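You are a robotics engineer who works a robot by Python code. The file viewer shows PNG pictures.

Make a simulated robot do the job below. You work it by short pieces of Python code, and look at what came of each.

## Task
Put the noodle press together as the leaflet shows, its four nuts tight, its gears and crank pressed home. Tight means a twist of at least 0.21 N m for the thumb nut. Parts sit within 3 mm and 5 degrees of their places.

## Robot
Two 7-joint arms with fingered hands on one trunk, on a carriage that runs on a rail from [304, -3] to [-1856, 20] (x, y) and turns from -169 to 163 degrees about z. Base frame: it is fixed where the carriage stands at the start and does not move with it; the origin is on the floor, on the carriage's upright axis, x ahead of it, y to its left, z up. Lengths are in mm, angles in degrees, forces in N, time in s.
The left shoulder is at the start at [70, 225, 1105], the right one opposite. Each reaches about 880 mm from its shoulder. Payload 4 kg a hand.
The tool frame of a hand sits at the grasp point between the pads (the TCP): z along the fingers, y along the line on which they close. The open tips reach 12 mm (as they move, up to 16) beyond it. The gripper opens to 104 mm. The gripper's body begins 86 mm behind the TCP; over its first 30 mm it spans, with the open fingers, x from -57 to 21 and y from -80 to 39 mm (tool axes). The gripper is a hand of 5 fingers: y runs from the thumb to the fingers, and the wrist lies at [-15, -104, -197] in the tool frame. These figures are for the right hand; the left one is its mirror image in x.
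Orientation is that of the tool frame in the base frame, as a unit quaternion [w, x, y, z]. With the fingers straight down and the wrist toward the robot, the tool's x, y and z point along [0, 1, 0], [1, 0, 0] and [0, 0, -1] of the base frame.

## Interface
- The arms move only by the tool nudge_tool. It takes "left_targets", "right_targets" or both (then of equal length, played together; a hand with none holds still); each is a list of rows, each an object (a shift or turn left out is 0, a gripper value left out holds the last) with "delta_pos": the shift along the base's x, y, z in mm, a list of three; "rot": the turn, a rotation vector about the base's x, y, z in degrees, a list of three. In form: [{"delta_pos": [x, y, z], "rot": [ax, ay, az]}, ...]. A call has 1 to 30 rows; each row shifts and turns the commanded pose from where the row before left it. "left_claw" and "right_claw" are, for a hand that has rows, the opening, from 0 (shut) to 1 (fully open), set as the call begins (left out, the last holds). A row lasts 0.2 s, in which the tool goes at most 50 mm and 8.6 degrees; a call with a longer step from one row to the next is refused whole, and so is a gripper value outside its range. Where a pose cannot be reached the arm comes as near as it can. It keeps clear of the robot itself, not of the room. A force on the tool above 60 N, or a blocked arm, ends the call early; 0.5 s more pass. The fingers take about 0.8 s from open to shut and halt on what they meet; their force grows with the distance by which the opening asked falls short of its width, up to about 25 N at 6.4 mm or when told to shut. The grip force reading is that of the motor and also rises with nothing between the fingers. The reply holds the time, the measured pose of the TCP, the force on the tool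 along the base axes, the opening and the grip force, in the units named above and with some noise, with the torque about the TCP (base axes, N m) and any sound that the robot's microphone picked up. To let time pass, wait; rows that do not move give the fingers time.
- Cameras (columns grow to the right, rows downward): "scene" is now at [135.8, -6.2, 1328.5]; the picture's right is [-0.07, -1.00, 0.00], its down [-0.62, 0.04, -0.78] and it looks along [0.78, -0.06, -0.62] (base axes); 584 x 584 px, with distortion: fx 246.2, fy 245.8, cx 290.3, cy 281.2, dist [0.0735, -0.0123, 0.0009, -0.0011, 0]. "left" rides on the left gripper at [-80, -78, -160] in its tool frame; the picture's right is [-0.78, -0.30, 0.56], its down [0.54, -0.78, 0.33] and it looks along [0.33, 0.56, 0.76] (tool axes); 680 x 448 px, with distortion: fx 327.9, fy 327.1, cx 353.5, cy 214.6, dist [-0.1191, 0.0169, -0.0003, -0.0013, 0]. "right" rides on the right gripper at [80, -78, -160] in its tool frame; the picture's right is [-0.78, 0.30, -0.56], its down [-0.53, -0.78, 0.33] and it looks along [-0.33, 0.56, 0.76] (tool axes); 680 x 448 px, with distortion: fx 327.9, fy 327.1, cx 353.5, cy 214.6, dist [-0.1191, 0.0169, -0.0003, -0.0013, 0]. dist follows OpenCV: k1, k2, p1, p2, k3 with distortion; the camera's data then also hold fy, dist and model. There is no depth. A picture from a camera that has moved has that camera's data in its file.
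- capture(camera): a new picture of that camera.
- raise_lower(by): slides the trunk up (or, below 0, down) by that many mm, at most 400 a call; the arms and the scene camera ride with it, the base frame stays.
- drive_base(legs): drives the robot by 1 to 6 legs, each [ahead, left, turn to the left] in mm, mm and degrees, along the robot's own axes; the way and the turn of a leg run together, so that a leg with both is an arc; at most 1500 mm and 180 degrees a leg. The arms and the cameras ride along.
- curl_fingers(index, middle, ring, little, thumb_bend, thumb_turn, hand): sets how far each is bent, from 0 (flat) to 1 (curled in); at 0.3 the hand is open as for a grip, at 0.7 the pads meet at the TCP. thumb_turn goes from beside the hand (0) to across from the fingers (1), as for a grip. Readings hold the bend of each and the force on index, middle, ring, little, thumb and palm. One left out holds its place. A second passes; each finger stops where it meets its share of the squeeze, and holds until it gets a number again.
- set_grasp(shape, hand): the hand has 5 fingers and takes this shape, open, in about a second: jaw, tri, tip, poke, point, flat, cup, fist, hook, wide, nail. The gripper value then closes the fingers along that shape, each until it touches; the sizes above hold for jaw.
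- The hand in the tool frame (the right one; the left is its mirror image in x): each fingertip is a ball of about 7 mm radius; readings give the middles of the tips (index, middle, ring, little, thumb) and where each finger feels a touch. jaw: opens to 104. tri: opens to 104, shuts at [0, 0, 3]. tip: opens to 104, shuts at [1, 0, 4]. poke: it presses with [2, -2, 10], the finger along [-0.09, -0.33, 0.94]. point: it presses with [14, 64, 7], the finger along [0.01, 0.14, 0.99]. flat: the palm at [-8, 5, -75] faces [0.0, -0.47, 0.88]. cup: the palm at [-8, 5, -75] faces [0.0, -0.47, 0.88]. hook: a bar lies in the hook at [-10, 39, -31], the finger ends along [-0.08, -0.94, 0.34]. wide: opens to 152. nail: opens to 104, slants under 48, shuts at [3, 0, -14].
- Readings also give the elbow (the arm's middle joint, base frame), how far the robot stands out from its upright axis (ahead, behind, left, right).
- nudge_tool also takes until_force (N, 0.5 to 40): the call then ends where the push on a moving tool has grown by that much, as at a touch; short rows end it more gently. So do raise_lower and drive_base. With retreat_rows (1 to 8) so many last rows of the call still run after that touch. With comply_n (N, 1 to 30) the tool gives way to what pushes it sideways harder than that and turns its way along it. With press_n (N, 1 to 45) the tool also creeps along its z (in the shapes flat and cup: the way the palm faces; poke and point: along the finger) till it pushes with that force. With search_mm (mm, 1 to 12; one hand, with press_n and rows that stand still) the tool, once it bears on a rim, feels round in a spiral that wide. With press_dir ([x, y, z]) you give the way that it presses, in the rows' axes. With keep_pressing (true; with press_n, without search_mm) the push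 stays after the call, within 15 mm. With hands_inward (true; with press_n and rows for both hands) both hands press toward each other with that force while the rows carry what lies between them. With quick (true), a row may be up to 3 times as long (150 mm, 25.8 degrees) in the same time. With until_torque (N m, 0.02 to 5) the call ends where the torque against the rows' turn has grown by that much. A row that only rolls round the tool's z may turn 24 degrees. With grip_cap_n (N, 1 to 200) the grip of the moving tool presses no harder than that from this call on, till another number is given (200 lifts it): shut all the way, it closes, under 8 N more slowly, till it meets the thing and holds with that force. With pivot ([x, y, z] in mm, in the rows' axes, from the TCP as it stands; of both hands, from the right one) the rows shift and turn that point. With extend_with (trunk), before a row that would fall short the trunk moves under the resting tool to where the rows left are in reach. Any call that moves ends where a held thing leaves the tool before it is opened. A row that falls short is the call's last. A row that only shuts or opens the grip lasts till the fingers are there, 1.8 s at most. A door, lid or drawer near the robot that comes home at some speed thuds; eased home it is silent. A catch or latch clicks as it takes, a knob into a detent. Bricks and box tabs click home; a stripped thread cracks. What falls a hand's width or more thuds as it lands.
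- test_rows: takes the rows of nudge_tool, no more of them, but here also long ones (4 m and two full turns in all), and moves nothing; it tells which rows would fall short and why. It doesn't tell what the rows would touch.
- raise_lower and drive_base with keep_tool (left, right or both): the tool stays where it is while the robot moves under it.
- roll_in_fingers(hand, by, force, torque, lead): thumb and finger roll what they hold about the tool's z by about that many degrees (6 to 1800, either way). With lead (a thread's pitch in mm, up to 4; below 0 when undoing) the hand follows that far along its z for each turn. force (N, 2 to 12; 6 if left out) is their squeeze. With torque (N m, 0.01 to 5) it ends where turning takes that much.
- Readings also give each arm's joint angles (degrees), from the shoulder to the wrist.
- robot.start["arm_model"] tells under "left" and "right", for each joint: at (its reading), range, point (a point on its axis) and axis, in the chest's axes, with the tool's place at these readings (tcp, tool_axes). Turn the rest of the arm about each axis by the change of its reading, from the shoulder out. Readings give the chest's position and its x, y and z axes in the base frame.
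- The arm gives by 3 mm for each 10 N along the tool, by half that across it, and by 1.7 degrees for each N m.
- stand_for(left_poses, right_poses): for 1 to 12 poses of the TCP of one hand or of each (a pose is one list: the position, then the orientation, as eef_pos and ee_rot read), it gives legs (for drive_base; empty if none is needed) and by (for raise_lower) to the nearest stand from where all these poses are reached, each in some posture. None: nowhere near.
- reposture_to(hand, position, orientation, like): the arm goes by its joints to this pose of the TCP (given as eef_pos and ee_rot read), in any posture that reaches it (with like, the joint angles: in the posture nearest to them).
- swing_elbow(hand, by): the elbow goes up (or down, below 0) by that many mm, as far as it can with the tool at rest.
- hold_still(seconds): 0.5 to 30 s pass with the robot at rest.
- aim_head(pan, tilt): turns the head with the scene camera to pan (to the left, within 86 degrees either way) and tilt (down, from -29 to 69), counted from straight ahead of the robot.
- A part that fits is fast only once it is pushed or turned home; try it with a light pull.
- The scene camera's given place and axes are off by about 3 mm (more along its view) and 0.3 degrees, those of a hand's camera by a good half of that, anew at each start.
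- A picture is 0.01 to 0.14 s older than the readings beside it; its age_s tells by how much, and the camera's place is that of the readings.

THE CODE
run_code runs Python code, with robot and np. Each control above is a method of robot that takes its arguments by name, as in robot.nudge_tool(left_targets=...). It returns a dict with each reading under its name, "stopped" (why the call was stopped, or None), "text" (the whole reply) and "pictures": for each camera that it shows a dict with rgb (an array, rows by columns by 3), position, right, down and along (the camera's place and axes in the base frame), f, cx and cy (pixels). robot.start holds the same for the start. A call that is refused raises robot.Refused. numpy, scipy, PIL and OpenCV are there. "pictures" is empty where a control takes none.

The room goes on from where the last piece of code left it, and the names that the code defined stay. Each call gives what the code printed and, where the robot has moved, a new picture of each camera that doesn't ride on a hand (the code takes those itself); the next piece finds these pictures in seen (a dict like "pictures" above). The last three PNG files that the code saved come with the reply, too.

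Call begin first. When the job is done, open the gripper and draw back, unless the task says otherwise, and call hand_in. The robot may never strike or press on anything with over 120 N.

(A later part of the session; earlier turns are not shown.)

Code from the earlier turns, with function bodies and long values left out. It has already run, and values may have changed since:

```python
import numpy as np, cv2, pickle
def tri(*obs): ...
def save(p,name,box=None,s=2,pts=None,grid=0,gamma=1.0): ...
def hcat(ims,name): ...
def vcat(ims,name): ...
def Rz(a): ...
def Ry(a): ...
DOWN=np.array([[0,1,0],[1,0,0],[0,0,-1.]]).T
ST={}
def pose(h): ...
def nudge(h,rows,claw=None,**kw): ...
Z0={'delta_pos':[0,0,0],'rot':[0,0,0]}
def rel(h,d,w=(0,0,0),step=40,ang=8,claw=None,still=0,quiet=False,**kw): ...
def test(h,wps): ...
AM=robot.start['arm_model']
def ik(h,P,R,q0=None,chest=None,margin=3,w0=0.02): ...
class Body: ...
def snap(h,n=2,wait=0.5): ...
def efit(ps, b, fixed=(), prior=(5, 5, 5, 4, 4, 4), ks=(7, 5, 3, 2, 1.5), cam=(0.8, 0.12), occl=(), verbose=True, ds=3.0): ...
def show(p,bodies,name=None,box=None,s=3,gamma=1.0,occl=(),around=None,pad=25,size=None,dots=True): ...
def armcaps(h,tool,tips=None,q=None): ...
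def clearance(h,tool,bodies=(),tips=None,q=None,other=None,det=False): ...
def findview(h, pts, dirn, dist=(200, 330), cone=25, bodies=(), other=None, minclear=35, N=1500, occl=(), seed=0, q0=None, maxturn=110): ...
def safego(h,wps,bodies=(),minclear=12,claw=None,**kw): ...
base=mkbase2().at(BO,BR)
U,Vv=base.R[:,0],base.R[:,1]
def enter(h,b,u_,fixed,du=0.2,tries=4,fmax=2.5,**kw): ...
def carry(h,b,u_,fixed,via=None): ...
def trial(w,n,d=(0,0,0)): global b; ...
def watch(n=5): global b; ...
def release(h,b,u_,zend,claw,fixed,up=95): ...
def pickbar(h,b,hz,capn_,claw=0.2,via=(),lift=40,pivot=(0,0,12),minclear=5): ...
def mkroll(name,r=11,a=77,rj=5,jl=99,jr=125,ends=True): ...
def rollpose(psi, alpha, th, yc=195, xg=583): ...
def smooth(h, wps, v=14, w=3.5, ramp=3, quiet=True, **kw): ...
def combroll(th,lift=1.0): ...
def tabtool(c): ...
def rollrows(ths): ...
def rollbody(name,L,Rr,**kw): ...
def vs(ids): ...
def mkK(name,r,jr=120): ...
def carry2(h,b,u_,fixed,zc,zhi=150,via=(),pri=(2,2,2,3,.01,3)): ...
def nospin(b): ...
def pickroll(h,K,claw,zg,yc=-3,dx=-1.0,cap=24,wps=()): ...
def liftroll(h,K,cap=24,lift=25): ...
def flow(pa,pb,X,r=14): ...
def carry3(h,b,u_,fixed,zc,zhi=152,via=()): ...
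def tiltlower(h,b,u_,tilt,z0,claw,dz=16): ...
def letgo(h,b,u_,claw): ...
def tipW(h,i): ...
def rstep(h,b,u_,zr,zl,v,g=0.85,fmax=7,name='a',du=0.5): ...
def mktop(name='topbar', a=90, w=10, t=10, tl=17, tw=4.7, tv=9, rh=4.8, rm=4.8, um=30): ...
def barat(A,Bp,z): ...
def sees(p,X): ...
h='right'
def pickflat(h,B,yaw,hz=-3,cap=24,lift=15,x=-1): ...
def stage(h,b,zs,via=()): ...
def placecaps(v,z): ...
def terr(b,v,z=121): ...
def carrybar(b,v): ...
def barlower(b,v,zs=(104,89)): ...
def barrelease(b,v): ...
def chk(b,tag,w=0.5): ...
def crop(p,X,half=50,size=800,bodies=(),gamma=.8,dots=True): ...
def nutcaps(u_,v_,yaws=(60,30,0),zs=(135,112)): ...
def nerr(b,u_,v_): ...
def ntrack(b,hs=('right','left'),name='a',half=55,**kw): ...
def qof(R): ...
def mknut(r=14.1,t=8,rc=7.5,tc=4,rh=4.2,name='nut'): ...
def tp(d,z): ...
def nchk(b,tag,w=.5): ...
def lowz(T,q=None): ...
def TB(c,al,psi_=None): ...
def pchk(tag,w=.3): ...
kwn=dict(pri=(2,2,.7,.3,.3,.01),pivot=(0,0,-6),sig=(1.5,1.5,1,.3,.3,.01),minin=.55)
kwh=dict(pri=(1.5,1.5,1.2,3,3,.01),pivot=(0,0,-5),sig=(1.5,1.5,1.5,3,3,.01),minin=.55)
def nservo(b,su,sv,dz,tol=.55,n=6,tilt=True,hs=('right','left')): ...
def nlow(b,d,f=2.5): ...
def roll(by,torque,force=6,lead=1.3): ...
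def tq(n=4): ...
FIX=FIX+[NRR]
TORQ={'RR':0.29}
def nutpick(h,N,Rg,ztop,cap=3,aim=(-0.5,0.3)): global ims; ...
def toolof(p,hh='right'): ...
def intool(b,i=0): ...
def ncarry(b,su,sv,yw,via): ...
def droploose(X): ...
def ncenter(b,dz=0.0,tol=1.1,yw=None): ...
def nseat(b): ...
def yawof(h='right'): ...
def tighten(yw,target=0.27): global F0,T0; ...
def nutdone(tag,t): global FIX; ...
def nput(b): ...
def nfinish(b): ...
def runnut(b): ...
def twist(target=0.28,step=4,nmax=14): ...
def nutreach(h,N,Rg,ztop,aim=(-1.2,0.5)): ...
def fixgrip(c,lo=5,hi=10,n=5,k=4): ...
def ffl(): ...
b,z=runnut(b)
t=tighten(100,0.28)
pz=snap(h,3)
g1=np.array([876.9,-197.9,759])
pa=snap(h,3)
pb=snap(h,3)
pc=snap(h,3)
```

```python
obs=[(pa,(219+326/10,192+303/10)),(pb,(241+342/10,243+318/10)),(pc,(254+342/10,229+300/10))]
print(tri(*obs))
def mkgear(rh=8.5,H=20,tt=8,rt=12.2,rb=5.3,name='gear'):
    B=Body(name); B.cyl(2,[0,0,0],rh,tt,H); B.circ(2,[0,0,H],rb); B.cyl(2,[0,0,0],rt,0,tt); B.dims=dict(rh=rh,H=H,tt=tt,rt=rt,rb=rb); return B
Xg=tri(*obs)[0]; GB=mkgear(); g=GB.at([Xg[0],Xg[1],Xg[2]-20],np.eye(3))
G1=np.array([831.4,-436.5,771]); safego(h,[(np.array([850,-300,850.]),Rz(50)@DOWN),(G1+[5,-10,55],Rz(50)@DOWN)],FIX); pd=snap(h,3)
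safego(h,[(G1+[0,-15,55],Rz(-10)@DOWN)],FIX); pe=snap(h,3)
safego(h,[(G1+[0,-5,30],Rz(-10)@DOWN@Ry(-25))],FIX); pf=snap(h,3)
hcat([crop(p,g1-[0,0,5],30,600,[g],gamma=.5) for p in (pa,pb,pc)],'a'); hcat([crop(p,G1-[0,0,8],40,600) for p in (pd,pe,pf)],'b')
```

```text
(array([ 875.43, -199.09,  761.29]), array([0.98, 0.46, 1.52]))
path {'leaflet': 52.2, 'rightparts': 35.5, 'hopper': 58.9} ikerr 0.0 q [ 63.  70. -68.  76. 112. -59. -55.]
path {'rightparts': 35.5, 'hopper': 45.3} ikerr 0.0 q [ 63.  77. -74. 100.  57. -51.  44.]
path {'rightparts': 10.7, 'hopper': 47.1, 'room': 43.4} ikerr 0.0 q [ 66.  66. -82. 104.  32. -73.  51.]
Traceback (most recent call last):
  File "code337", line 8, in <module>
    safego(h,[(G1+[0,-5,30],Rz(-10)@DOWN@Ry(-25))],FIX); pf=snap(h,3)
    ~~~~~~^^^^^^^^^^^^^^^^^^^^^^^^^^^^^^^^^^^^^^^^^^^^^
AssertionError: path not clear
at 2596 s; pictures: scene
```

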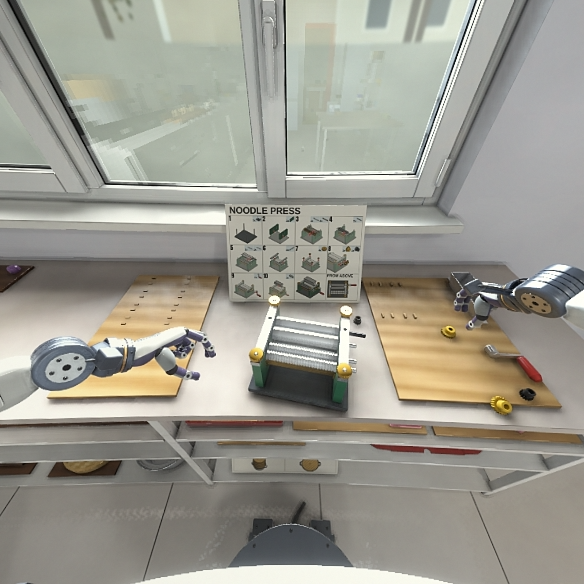

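```python
safego(h,[(G1+[0,-10,36],Rz(-10)@DOWN@Ry(-30))],FIX); pf=snap(h,3)
hcat([crop(p,g1-[0,0,5],30,600,[g],gamma=.5) for p in (pa,pb,pc)],'a'); hcat([crop(p,G1-[0,0,8],40,600) for p in (pd,pe,pf)],'b')
```

```text
path {'rightparts': 15.5, 'hopper': 46.5, 'room': 48.8} ikerr 0.0 q [ 67.  65. -83. 104.  30. -77.  50.]
at 2598 s; pictures: scene, a.png, b.png
```

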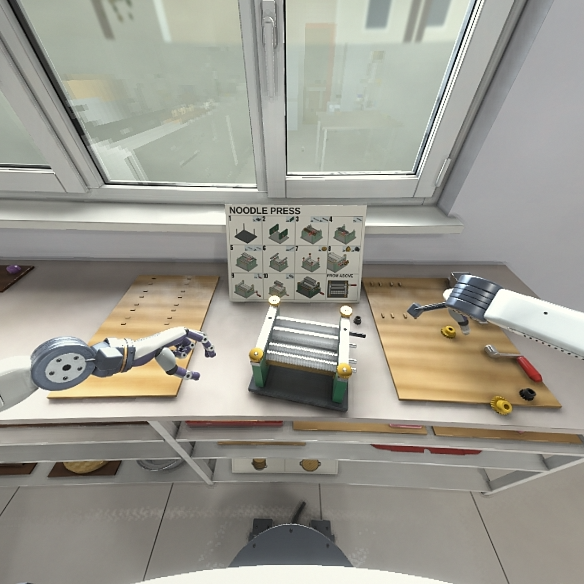

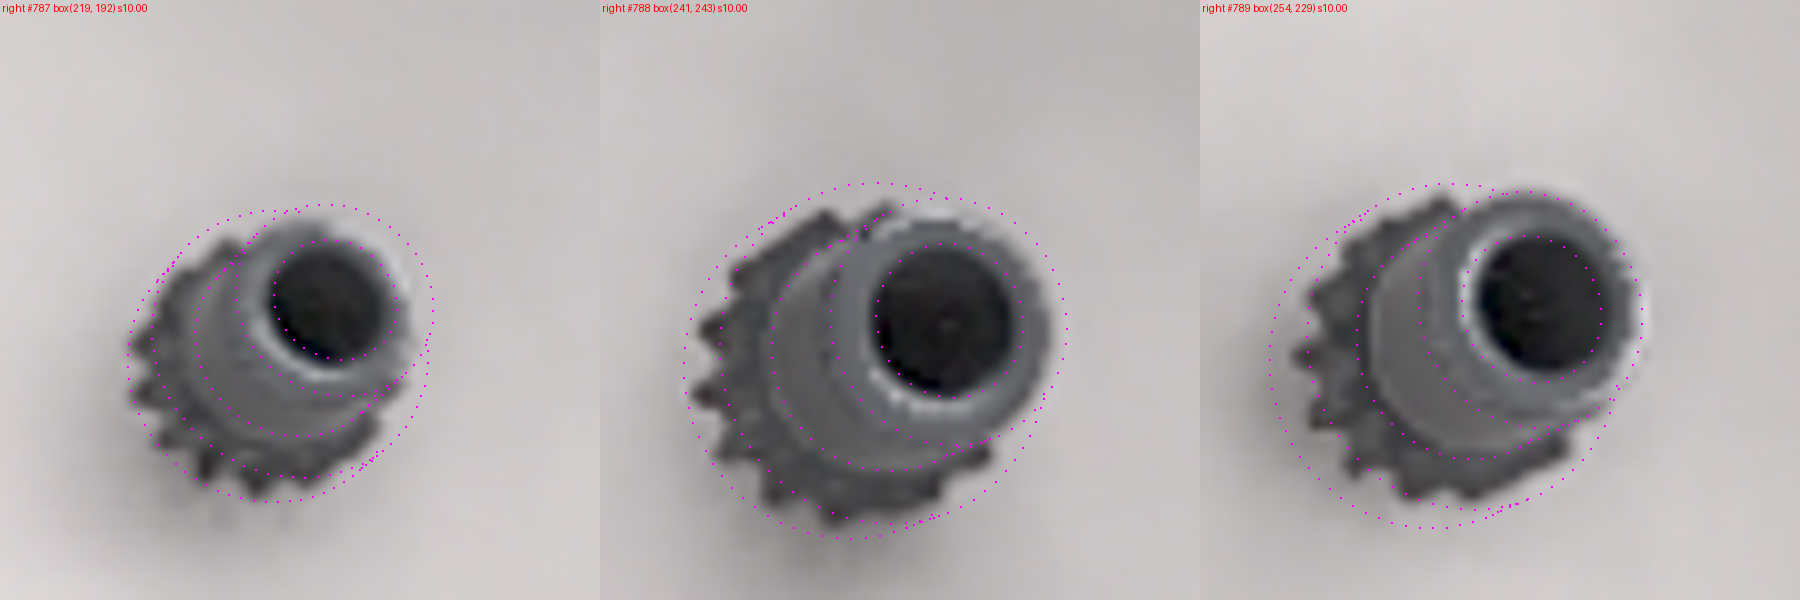

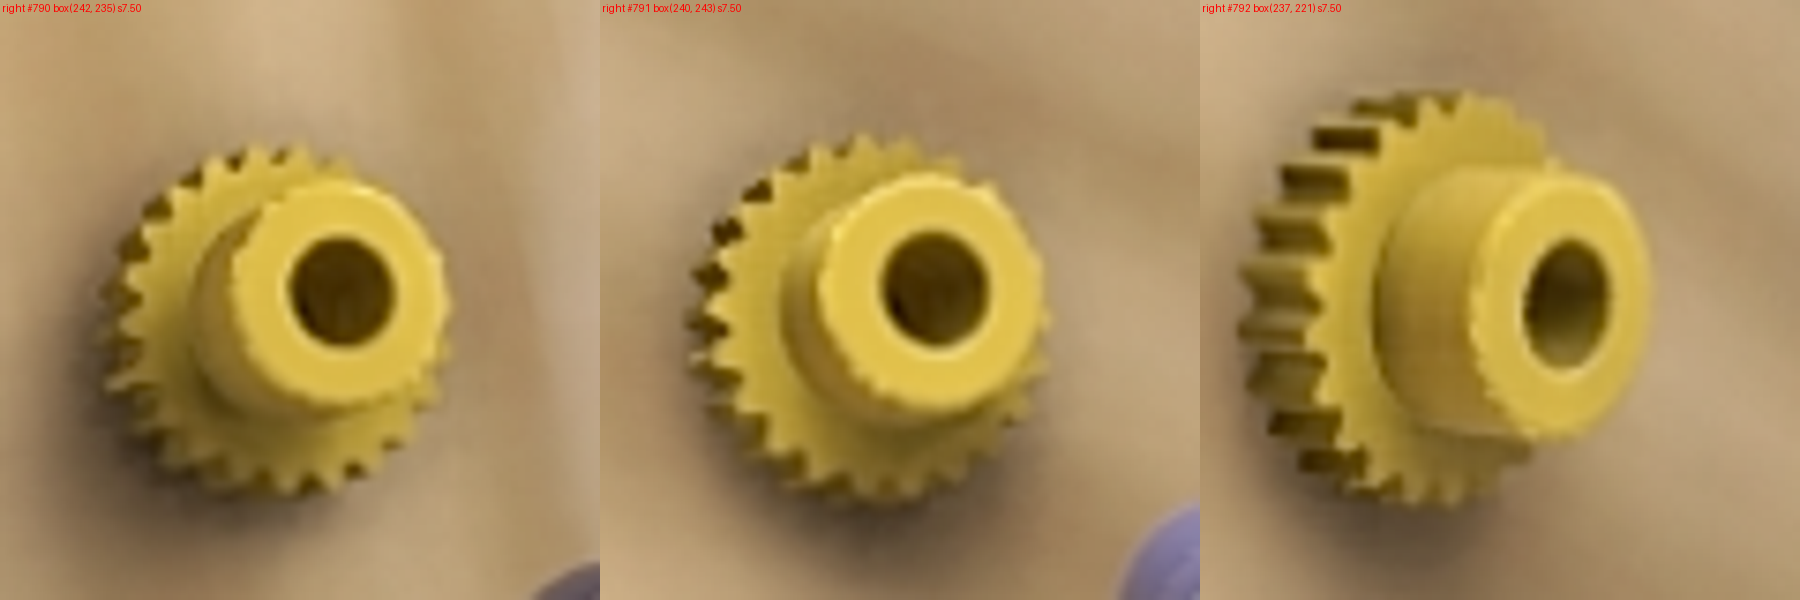

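```python
obs=[(pd,(242+343/7.5,235+292/7.5)),(pe,(240+337/7.5,243+288/7.5)),(pf,(237+368/7.5,221+303/7.5))]
XG,res=tri(*obs); print(XG,res)
GY=mkgear(11,20,8,17.2,5.3,'brass'); GB=mkgear(8,20,8,10.8,5.3,'black')
Gy,qs=efit([pd,pe,pf],GY.at(XG-[0,0,20],np.eye(3)),[],prior=(2,2,2,1,1,.01),cam=(.8,.08)); print(Gy.O)
Gb,q2=efit([pa,pb,pc],GB.at(Xg-[0,0,20],np.eye(3)),[],prior=(2,2,2,1,1,.01),cam=(.8,.08)); print(Gb.O)
vcat([hcat([crop(p,Gy.O+[0,0,10],40,500,[Gy]) for p in qs],None),hcat([crop(p,Gb.O+[0,0,10],28,500,[Gb],gamma=.5) for p in q2],None)],'a') if False else None
hcat([crop(p,Gy.O+[0,0,10],40,600,[Gy]) for p in qs],'a'); hcat([crop(p,Gb.O+[0,0,10],28,600,[Gb],gamma=.5) for p in q2],'b')
def Rins(phi):  # phi=0: thumb on top; +90: thumb toward the front
    y=-np.cos(np.radians(phi))*np.array([0,0,1.])+np.sin(np.radians(phi))*U; return np.array([np.cross(y,Vv),y,Vv]).T
print([j['range'] for j in AM['right']['joints']] if isinstance(AM['right'],dict) and 'joints' in AM['right'] else AM['right'])
for phi in (-20,0,20,45,70,90):
    for u_ in (-49,47):
        T=(base.W([u_,-118,70]),Rins(phi)); best=None
        for q0 in ([66,66,-82,104,32,-73,51],[60,70,-60,110,100,-40,-30],[80,50,-100,110,60,-90,120],[50,70,-60,110,-40,60,60],[50,70,-60,110,120,-80,60]):
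            q,e=ik(h,*T,q0)
            if best is None or e<best[1]-.05: best=(q,e)
        c=clearance(h,T,FIX,q=best[0],det=True); print(phi,u_,np.round(best[0]),round(best[1],1),{k:v_ for k,v_ in c.items() if v_<25})
```

```text
[ 832.29 -436.9   769.16] [0.3  0.24 0.24]
efit d [ 0.02  0.01 -1.09 -0.01  0.58  0.  ] sd [0.57 0.58 0.84 0.62 0.59 0.01] inl 355/476 fixed 0/0 cam [[0.1, 0.4, -0.1, -0.0, 0.0, -0.0], [0.1, -0.1, -0.2, 0.0, 0.0, 0.0], [-0.1, -0.2, -0.3, 0.0, -0.0, 0.0]]
[ 832.31 -436.89  748.07]
efit d [-0.52  0.21  0.23  0.08  0.08 -0.  ] sd [0.71 0.53 1.33 0.71 0.78 0.01] inl 225/334 fixed 0/0 cam [[0.1, -0.3, 0.1, 0.0, 0.0, 0.0], [0.3, -0.1, 0.1, 0.0, 0.0, -0.0], [-0.5, 0.0, -0.1, -0.0, -0.0, 0.0]]
[ 874.9  -198.88  741.51]
{'at': [63.82, 84.38, -43.32, 118.95, -102.55, 78.25, -146.49], 'range': [[-66.0, 170.0], [-23.0, 147.0], [-147.0, 147.0], [2.0, 144.0], [-164.0, 164.0], [-115.0, 115.0], [-172.0, 172.0]], 'point': [[70.0, -155.0, 0.0], [70.0, -225.0, 0.0], [78.9, -326.5, -4.4], [118.5, -562.0, -7.7], [208.4, -523.5, 28.7], [376.9, -405.9, 100.2], [410.1, -405.9, 56.2]], 'axis': [[0.0, -1.0, 0.0], [-0.4411, 0.0, -0.8975], [0.0878, -0.9952, -0.0432], [-0.3471, -0.0712, 0.9351], [0.7745, 0.5405, 0.3286], [-0.4408, 0.8338, -0.3324], [0.6019, -0.0002, -0.7986]], 'slides': [False, False, False, False, False, False, False], 'tcp': [481.4, -390.9, -97.1], 'tool_axes': [[0.0002, 1.0, -0.0001], [1.0, -0.0002, 0.0001], [0.0001, -0.0001, -1.0]]}
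-20 -49 [ 45.  72. -73. 116. 124. -46. 125.] 0.0 {'base': 14.4, 'plate': 5.8, 'comb': 6.5, 'cutter': 15.9, 'cutter2': 16.7, 'topbarR': 5.7}
-20 47 [  89.   59. -121.   97.  -24.   45.  -78.] 0.0 {'base': 19.1, 'plate': 6.3, 'scraper': 7.7, 'roller': 15.2, 'roller2': 12.4, 'topbarR': 5.7, 'nutRR': 12.0}
0 -49 [ 45.  75. -76. 123. 111. -31. 119.] 0.0 {'base': 19.4, 'plate': 5.8, 'comb': 7.0, 'cutter': 15.9, 'cutter2': 17.4, 'topbarR': 5.7, 'nutFR': 16.7}
0 47 [ 52.  66. -75. 105. 121. -41. 111.] 0.0 {'base': 20.5, 'plate': 6.4, 'scraper': 8.1, 'roller': 22.0, 'roller2': 12.4, 'topbarR': 5.7, 'nutRR': 17.7}
20 -49 [ 45.  77. -83. 128.  89. -15. 121.] 0.0 {'base': 18.2, 'plate': 6.1, 'comb': 6.5, 'cutter': 15.9, 'cutter2': 10.2, 'topbarR': 5.7, 'nutFR': 11.1}
20 47 [ 34.  66. -57. 111. 103. -32. 106.] 0.1 {'base': 15.1, 'plate': 6.5, 'scraper': 7.8, 'roller': 22.5, 'roller2': 12.4, 'topbarR': 5.7}
45 -49 [ -7.  69. -32. 129.  55. -12. 120.] 0.1 {'room': 24.0, 'base': 13.0, 'plate': 5.6, 'comb': 6.9, 'cutter': 16.0, 'cutter2': 1.0, 'roller': 21.5, 'topbarR': 5.7, 'nutFR': 12.5}
45 47 [ 34.  69. -67. 114.  96.  -8.  91.] 0.0 {'room': 24.0, 'base': 12.4, 'plate': 6.2, 'scraper': 9.9, 'roller': 10.6, 'roller2': 12.4, 'topbarR': 5.7}
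70 -49 [ 30.  74. -83. 125.  93.  25.  63.] 0.0 {'room': 24.9, 'base': 11.7, 'plate': 5.6, 'scraper': 22.0, 'comb': 6.9, 'cutter': 16.2, 'cutter2': -4.6, 'roller': 9.0, 'topbarR': 9.6, 'nutFR': 20.3}
70 47 [ 31.  67. -70. 111.  74.  13.  89.] 0.0 {'room': 24.9, 'base': 12.0, 'plate': 6.1, 'scraper': 14.0, 'roller': -2.4, 'roller2': 12.4, 'topbarR': 6.8}
90 -49 [ 21.  70. -76. 119.  74.  36.  61.] 0.0 {'base': 11.7, 'plate': 5.5, 'scraper': 22.2, 'comb': 7.1, 'cutter': 16.1, 'cutter2': -2.5, 'roller': 10.4, 'topbarR': 7.2}
90 47 [ 28.  64. -70. 106.  63.  27.  81.] 0.0 {'room': 21.6, 'base': 12.1, 'plate': 6.1, 'scraper': 8.5, 'cutter2': 21.4, 'roller': -10.8, 'roller2': 12.4, 'topbarR': 8.1, 'nutRR': 22.1}
at 2598 s; pictures: a.png, b.png
```

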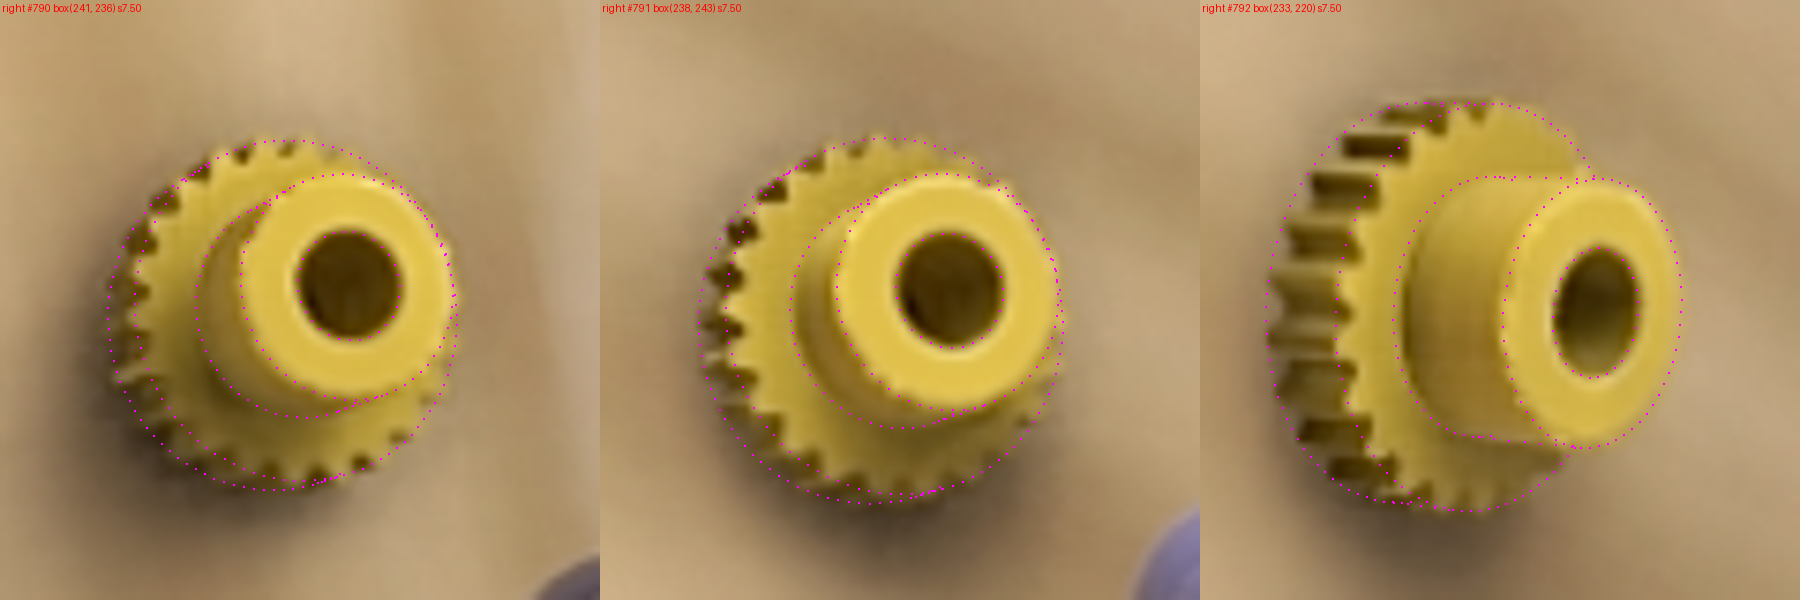

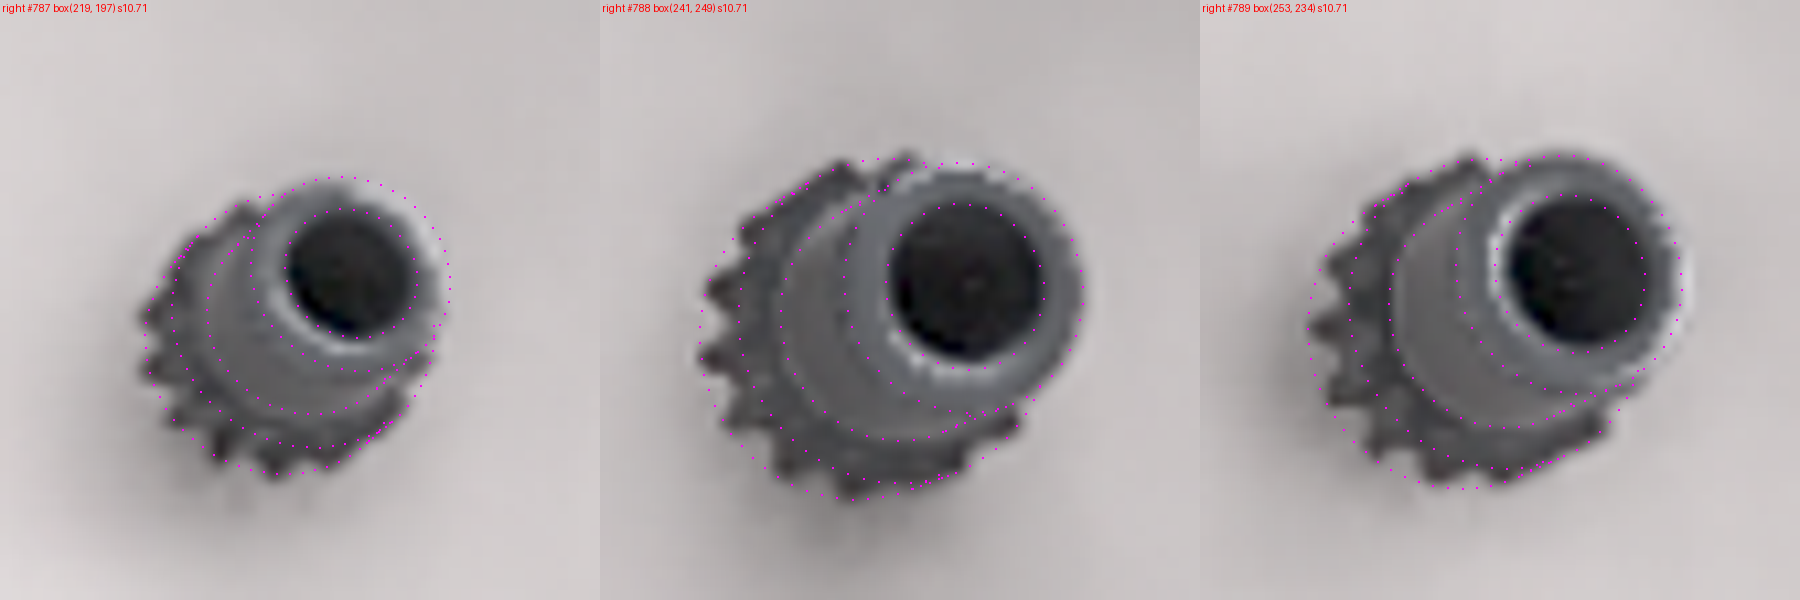

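```python
import inspect
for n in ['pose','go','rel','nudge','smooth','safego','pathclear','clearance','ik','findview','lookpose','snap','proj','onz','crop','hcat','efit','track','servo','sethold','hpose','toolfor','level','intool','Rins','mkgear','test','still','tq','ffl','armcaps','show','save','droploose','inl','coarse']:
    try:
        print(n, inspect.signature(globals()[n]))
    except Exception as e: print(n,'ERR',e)
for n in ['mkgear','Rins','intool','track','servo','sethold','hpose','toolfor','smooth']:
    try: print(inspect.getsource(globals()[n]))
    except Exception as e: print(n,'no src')
print(kwn,kwh)
p=snap('right','a.png')
```

```text
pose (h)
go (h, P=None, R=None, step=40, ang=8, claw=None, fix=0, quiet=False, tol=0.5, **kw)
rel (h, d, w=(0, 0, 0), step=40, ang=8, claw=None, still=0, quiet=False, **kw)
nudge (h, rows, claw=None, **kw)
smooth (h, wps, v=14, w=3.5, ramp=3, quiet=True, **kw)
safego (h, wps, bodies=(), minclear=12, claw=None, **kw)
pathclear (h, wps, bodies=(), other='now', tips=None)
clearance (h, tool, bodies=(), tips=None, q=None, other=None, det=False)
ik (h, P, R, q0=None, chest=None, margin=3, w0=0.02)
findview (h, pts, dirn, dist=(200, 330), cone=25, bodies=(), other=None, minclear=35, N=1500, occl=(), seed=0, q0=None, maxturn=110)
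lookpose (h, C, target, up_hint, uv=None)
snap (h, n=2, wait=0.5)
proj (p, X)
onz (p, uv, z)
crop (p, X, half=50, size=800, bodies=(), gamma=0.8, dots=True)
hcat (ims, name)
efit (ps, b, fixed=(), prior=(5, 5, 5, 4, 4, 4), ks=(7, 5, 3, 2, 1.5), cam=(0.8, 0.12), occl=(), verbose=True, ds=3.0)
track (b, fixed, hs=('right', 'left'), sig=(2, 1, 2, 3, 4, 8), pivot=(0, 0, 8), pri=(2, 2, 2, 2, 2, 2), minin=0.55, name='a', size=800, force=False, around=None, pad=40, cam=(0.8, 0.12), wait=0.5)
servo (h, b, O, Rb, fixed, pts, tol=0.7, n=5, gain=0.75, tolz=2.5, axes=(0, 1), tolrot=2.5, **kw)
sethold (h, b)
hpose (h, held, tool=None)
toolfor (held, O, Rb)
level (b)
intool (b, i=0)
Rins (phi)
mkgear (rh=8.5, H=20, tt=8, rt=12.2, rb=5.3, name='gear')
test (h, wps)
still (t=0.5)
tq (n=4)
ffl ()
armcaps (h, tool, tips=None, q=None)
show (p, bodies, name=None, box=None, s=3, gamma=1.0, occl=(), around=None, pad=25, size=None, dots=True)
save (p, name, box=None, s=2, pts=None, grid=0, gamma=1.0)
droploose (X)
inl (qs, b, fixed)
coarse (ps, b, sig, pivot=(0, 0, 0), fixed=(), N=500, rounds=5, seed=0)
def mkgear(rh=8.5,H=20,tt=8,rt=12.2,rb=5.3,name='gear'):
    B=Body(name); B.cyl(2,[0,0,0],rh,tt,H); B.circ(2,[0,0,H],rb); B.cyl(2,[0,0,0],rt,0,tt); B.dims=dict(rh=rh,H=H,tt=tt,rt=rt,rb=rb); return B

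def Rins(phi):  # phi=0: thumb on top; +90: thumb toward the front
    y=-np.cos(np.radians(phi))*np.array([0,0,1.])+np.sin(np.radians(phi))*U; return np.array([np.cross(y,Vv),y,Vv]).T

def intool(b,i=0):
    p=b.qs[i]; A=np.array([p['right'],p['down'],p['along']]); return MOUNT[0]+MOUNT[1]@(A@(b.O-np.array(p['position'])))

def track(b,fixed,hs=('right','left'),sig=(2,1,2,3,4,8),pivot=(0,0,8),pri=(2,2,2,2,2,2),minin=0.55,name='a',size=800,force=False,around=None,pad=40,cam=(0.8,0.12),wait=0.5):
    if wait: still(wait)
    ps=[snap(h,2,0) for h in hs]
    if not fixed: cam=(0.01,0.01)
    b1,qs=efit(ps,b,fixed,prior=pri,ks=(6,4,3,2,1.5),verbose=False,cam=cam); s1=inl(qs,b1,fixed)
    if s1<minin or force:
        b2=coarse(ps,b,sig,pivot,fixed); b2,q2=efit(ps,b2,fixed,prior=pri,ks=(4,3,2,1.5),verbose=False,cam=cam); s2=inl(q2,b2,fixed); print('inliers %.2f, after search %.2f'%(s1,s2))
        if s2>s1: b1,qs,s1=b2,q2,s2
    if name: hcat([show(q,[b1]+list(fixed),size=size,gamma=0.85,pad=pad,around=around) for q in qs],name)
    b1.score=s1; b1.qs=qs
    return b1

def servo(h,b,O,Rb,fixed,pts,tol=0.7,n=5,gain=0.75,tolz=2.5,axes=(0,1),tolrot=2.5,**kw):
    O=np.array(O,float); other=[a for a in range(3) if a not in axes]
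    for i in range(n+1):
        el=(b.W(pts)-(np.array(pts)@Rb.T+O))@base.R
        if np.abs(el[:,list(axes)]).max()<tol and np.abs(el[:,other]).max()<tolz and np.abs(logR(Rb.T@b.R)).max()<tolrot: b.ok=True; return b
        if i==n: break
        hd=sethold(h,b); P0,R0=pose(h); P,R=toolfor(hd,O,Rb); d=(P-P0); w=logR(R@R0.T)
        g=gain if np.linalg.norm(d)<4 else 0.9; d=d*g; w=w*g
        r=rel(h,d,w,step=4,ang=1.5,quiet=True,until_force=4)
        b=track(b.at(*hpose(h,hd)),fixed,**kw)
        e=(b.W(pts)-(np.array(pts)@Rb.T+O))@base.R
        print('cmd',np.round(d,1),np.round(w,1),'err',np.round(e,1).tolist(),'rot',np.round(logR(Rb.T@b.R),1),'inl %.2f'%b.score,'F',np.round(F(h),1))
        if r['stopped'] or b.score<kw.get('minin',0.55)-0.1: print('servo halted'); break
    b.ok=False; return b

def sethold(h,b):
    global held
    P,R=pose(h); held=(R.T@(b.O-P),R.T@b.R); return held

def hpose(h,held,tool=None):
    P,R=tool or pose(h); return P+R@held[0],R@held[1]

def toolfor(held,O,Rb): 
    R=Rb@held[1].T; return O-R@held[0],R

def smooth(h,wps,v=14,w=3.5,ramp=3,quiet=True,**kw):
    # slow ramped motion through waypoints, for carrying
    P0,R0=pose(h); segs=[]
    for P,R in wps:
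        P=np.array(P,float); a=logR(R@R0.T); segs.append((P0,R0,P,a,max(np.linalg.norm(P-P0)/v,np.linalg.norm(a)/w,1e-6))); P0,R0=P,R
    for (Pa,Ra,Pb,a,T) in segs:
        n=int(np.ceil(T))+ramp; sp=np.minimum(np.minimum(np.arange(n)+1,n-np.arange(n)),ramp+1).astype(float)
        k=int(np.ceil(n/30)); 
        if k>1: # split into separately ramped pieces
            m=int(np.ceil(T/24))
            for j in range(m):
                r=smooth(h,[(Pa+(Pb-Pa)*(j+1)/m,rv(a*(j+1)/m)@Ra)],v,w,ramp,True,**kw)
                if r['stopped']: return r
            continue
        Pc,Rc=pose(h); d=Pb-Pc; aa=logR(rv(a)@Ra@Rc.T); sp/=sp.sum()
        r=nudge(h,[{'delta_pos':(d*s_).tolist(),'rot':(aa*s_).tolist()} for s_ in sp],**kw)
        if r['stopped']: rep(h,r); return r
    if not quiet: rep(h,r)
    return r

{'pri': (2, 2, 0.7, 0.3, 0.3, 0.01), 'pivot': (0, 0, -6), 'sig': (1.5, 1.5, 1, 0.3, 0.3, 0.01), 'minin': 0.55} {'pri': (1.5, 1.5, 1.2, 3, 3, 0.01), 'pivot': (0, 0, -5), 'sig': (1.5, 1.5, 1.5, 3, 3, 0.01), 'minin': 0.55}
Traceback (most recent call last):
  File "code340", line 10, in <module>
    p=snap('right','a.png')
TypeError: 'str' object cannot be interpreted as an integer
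at 2599 s; pictures: scene
```

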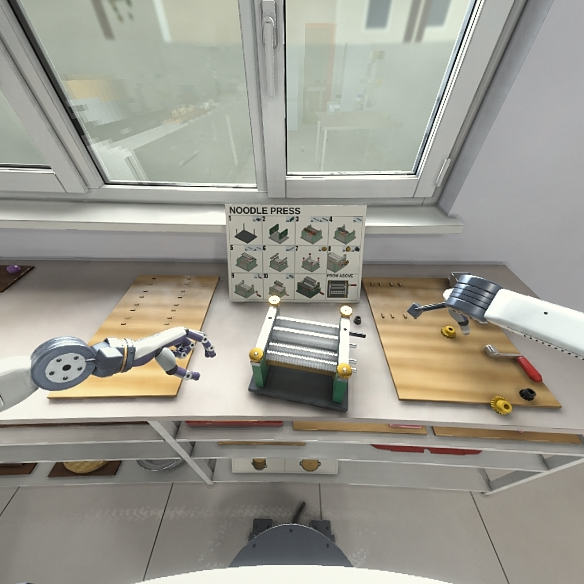

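```python
p=snap('right')
hcat([crop(p,Gy.O+[0,0,10],60,900,[Gy]), show(p,[Gy,Gb],size=900)],'a')
print(pose('right'),Gy.O,Gy.R,Gb.O)
```

```text
(array([ 830.2, -448.2,  806.6]), array([[ 0.15,  0.99, -0.09],
       [ 0.86, -0.17, -0.49],
       [-0.5 , -0.  , -0.87]])) [ 832.31 -436.89  748.07] [[ 1.   -0.    0.01]
 [-0.    1.    0.  ]
 [-0.01 -0.    1.  ]] [ 874.9  -198.88  741.51]
at 2599 s; pictures: scene, a.png
```

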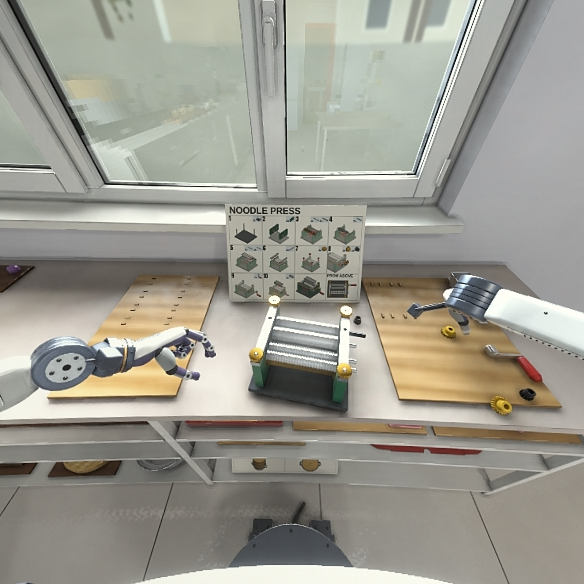

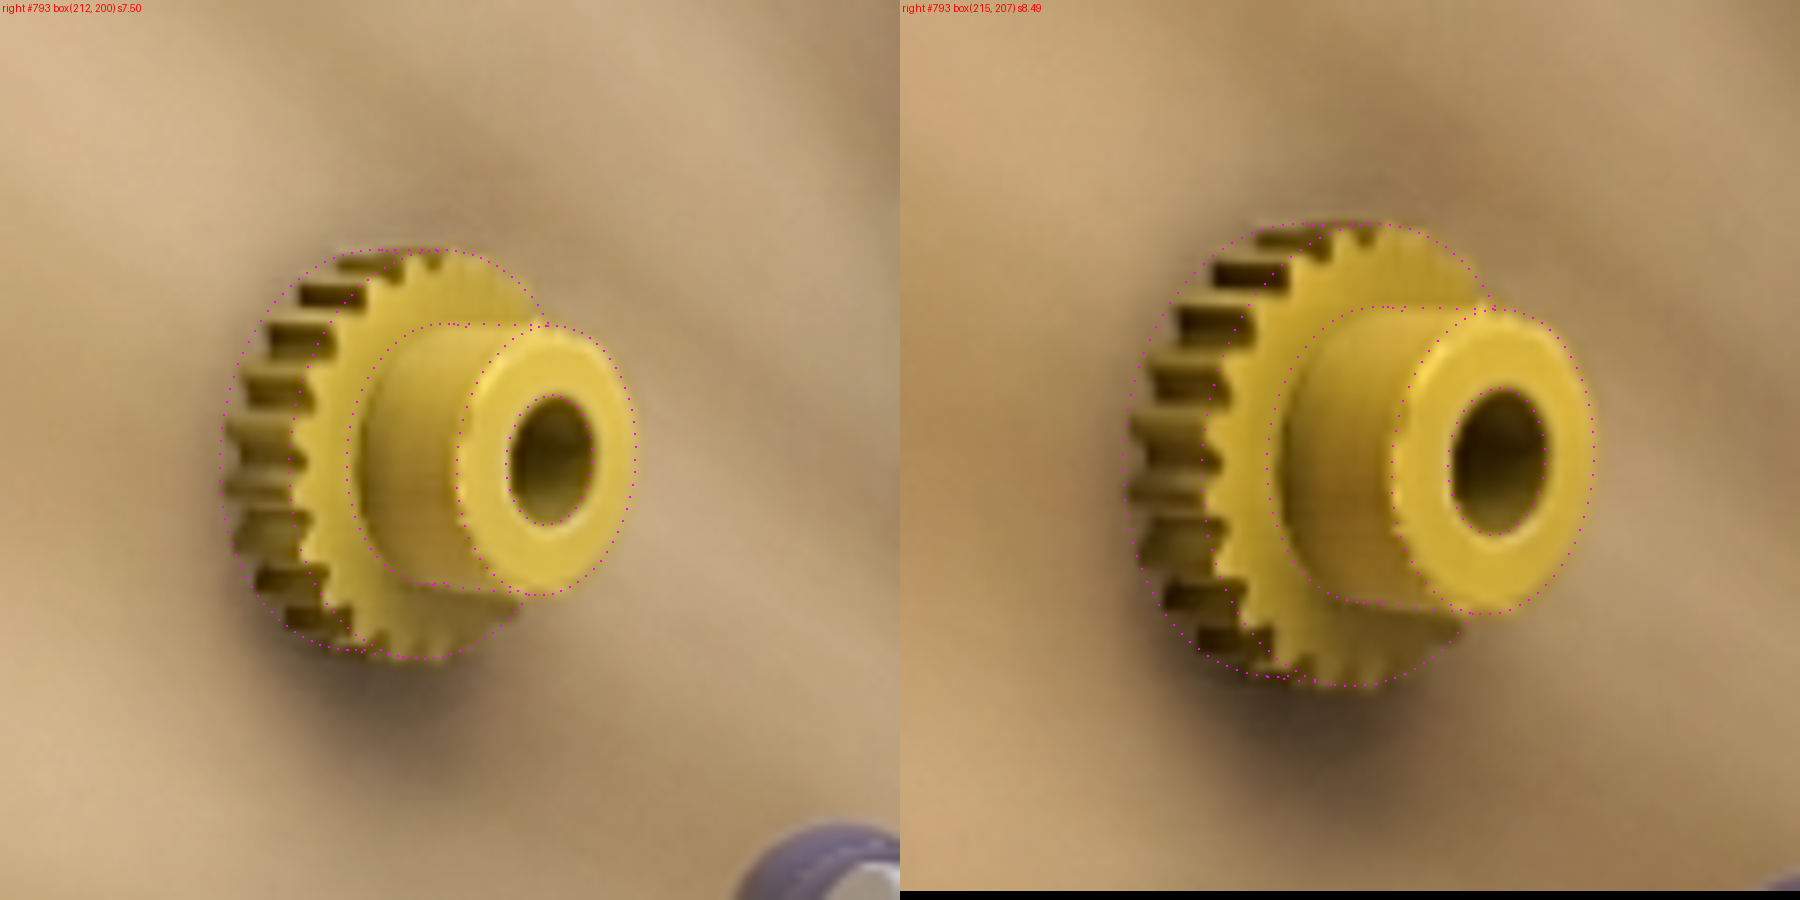

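```python
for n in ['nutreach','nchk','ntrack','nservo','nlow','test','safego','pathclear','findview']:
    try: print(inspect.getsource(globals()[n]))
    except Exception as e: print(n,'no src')
print(ST['right_joints'] if 'right_joints' in ST else [k for k in ST])
Pi=base.W([[13,-150,70]])[0]
for yaw in [0,-20,-45,-70,-100]:
    Rg=Rz(yaw)@DOWN
    print('yaw',yaw,np.round(Rg[:,1],2))
    test('right',[(np.array([832,-437,800.]),Rg),(np.array([832,-437,769.]),Rg),(np.array([820,-380,830.]),Rg),(base.W([[13,-260,70]])[0],Rins(0)),(Pi,Rins(0))])
```

```text
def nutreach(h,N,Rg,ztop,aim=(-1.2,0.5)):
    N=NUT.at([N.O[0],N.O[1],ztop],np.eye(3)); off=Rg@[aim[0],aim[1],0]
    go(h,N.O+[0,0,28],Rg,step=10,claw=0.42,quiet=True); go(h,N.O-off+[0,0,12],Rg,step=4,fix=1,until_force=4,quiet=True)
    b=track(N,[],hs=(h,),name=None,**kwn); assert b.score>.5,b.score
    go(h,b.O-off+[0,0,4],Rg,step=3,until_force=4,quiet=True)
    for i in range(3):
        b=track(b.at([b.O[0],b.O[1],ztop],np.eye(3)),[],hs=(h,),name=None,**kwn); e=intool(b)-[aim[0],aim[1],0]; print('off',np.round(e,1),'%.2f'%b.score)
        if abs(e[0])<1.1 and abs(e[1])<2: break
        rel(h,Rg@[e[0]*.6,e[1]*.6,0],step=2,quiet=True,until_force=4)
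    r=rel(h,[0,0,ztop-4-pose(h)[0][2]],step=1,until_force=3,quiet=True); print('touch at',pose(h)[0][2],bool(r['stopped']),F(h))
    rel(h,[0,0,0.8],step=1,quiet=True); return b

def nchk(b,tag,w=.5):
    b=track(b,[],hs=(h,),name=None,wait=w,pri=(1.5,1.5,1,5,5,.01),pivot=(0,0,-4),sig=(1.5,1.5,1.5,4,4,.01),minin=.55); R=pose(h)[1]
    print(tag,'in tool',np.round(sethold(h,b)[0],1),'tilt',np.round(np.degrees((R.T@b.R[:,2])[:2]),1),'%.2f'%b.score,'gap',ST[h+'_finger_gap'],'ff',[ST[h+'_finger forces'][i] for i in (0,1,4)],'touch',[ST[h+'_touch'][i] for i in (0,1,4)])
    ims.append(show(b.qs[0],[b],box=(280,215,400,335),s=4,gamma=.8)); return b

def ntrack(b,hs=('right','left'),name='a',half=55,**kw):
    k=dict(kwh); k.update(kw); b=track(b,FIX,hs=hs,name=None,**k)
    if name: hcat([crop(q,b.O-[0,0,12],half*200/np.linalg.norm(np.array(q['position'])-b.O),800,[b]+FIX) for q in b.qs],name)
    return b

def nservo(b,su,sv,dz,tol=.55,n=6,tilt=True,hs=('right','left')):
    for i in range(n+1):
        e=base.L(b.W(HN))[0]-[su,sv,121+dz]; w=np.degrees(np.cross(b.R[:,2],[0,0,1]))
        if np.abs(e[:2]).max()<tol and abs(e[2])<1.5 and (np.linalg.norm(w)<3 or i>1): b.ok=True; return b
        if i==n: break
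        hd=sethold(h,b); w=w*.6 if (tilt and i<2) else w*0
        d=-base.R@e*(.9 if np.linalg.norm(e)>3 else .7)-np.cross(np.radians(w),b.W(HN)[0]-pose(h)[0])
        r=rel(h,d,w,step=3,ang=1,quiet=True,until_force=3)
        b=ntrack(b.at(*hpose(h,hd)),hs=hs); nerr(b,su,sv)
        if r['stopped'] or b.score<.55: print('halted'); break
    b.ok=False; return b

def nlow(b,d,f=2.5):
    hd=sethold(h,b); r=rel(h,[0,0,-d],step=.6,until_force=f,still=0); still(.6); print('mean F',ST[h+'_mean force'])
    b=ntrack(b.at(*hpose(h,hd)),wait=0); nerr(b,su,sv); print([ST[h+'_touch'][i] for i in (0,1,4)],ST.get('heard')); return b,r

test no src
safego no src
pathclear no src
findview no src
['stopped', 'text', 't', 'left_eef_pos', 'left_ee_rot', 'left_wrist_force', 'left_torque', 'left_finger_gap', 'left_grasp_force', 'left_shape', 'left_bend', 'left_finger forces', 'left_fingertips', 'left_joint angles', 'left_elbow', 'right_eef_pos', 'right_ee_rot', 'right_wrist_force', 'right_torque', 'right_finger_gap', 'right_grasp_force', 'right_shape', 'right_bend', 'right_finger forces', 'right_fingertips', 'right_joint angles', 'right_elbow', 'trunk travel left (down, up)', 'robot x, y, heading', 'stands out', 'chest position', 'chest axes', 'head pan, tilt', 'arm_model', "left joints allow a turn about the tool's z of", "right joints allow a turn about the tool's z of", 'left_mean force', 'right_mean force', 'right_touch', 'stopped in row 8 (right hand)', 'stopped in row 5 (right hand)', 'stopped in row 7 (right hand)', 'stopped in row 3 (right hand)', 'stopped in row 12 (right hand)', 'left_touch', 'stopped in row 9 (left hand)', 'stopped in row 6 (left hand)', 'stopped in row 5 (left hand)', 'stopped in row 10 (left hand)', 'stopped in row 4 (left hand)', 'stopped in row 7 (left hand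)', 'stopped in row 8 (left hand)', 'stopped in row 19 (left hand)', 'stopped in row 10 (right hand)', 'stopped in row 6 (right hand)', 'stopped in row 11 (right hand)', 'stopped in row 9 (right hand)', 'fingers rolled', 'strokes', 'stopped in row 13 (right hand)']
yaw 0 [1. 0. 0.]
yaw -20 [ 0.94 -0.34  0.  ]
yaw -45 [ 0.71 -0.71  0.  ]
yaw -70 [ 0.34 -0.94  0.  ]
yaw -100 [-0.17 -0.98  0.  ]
at 2599 s; pictures: scene
```

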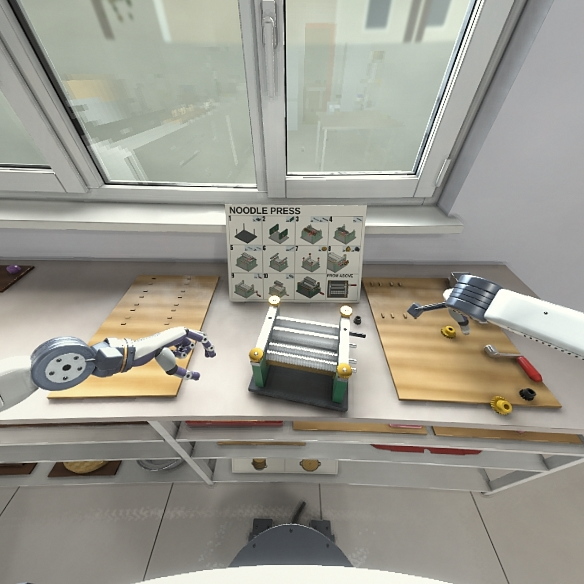

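```python
print(ST['right_joint angles'])
for yaw in [0,-20,20,45]:
    Rg=Rz(yaw)@DOWN
    wps=[(np.array([832,-437,800.]),Rg),(np.array([832,-437,769.]),Rg),(np.array([820,-380,830.]),Rg),(base.W([[13,-260,70]])[0],Rins(0)),(Pi,Rins(0))]
    t=test('right',wps); print('yaw',yaw,str(t if not isinstance(t,dict) else t['text'])[:400])
    q=None
    for P,R in wps:
        r=ik('right',P,R,q); q=r[0] if isinstance(r,tuple) else r; print('   ',r if not isinstance(r,tuple) else [np.round(x,1) for x in r])
print([ (j['range']) for j in robot.start['arm_model']['right']['joints']] if 'joints' in robot.start['arm_model']['right'] else robot.start['arm_model']['right'].keys())
```

```text
[65.1, 65.2, -81.3, 103.7, 29.4, -76.9, 49.3]
yaw 0 every row is in reach
right fingertips at the last pose, as now bent (base frame): [[738.0, -178.0, 799.0], [721.0, -175.0, 799.0], [694.0, -230.0, 835.0], [681.0, -235.0, 836.0], [729.0, -178.0, 858.0]]
    [array([ 62.2,  75.9, -77. ,  98. ,  62. , -43.9,  32.4]), np.float64(0.0)]
    [array([ 59.4,  74.3, -78.3,  95.8,  59.2, -40.2,  34.2]), np.float64(0.0)]
    [array([ 64.4,  74.9, -75.4, 107.9,  56.3, -52.6,  42.7]), np.float64(0.0)]
    [array([ 50.5,  84.1, -79.7, 102.7, 142.2, -49.4,  83.7]), np.float64(0.0)]
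    [array([ 56. ,  73.7, -83.5, 110.6, 127.1, -37.6, 104.3]), np.float64(0.0)]
yaw -20 every row is in reach
right fingertips at the last pose, as now bent (base frame): [[738.0, -178.0, 799.0], [721.0, -175.0, 799.0], [694.0, -230.0, 835.0], [681.0, -235.0, 836.0], [729.0, -178.0, 858.0]]
    [array([ 61.6,  73.4, -76. , 101.7,  46.8, -56.7,  61.5]), np.float64(0.0)]
    [array([ 58.8,  71.9, -77.4,  99.5,  43.5, -53.5,  63.9]), np.float64(0.0)]
    [array([ 64.1,  71.2, -74.8, 110.6,  45. , -67. ,  67.8]), np.float64(0.0)]
    [array([ 47.3,  84. , -76.3, 102.7, 141.7, -49.6,  84.1]), np.float64(0.0)]
    [array([ 53.1,  73.6, -80.1, 110.6, 125.9, -38.3, 105.1]), np.float64(0.0)]
yaw 20 every row is in reach
right fingertips at the last pose, as now bent (base frame): [[738.0, -178.0, 799.0], [721.0, -175.0, 799.0], [694.0, -230.0, 835.0], [681.0, -235.0, 836.0], [729.0, -178.0, 858.0]]
    [array([ 56.9,  75.2, -69.5,  91.2,  85.6, -41.7,  -6.6]), np.float64(0.0)]
    [array([ 54.4,  73.6, -70.8,  89. ,  85.2, -37.9,  -7.6]), np.float64(0.0)]
    [array([ 59.2,  75.3, -68.6, 102.2,  75.8, -46.5,   8.3]), np.float64(0.0)]
    [array([ 48.1,  84. , -77.2, 102.7, 141.8, -49.5,  83.9]), np.float64(0.0)]
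    [array([ 53.9,  73.6, -81. , 110.6, 126.2, -38.1, 104.9]), np.float64(0.0)]
yaw 45 every row is in reach
right fingertips at the last pose, as now bent (base frame): [[738.0, -178.0, 799.0], [721.0, -175.0, 799.0], [694.0, -230.0, 835.0], [681.0, -235.0, 836.0], [729.0, -178.0, 858.0]]
    [array([ 45.2,  68. , -48.7,  79.4, 101.4, -58.4, -47.1]), np.float64(0.0)]
    [array([ 42.8,  66.3, -49.3,  77.1, 101.7, -55.6, -49.8]), np.float64(0.0)]
    [array([ 46.6,  69.6, -49.2,  91.9,  95.5, -57.6, -33.5]), np.float64(0.0)]
    [array([ 36.3,  83.6, -64.2, 102.7, 139.8, -50.5,  85.4]), np.float64(0.0)]
    [array([ 43.3,  72.8, -68.5, 110.6, 121.8, -40.9, 107.9]), np.float64(0.0)]
dict_keys(['at', 'range', 'point', 'axis', 'slides', 'tcp', 'tool_axes'])
at 2599 s; pictures: scene
```

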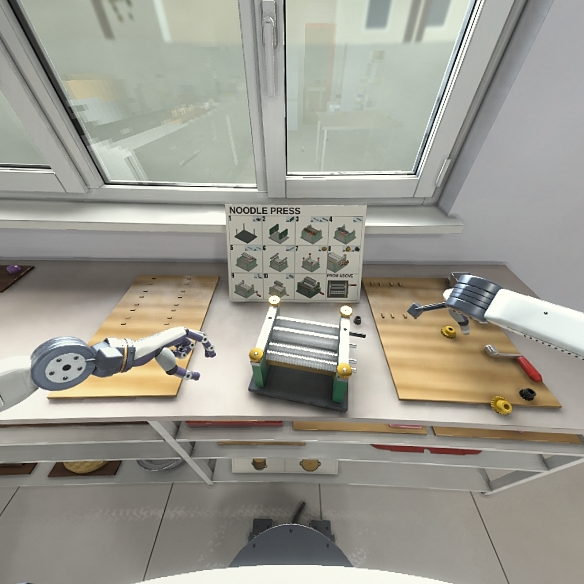

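```python
pts=base.W([[-49,-120,70],[47,-142,70],[13,-130,70],[47,-100,70],[-49,-100,70]])
capsR=[armcaps('right',(base.W([[u,-125,70]])[0],Rins(0))) for u in (-49,47)]
res=[]
for seed,(dn,dist) in enumerate([((-.6,0,.8),(200,300)),((-.75,-.05,.65),(200,300)),((-.3,0,.95),(220,320))]):
    out=findview('left',pts,base.R@np.array(dn),dist=dist,cone=15,bodies=FIX,other=None,minclear=35,N=1200,seed=seed)
    print(type(out), len(out) if out is not None else None)
    res.append(out)
print(res[0] if res[0] is None else (res[0][:2] if isinstance(res[0],list) else res[0]))
```

```text
view [714. -29. 896.] rot [ 24. -15. -11.] cam [ 583. -140.  983.] q [  98.    2. -107.  120.   45. -107.   96.] {'cutter': 40.0, 'cutter2': 45.4, 'roller': 42.9, 'roller2': 58.1, 'nutFR': 59.9}
<class 'tuple'> 2
view [731. -69. 896.] rot [ 12. -29. -22.] cam [ 565. -125.  975.] q [  52.   10.  -78.  124.   -8. -102.   52.] {'base': 49.5, 'plate': 47.9, 'comb': 58.1, 'cutter': 39.8, 'cutter2': 35.1, 'roller': 41.6, 'roller2': 53.4, 'topbarR': 37.5, 'nutRR': 52.6, 'nutFR': 43.9}
<class 'tuple'> 2
view [749. -48. 903.] rot [ 1. -8.  3.] cam [ 656. -134. 1048.] q [  77.   12.  -84.  115.   35. -107.   95.] {'cutter': 56.8, 'cutter2': 50.3, 'roller': 49.0, 'roller2': 50.4, 'topbarR': 58.1}
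<class 'tuple'> 2
(array([713.66, -29.21, 896.15]), array([[ 0.13,  0.95,  0.3 ],
       [ 0.89, -0.24,  0.37],
       [ 0.43,  0.22, -0.88]]))
at 2599 s; pictures: none, as the robot has not moved
```

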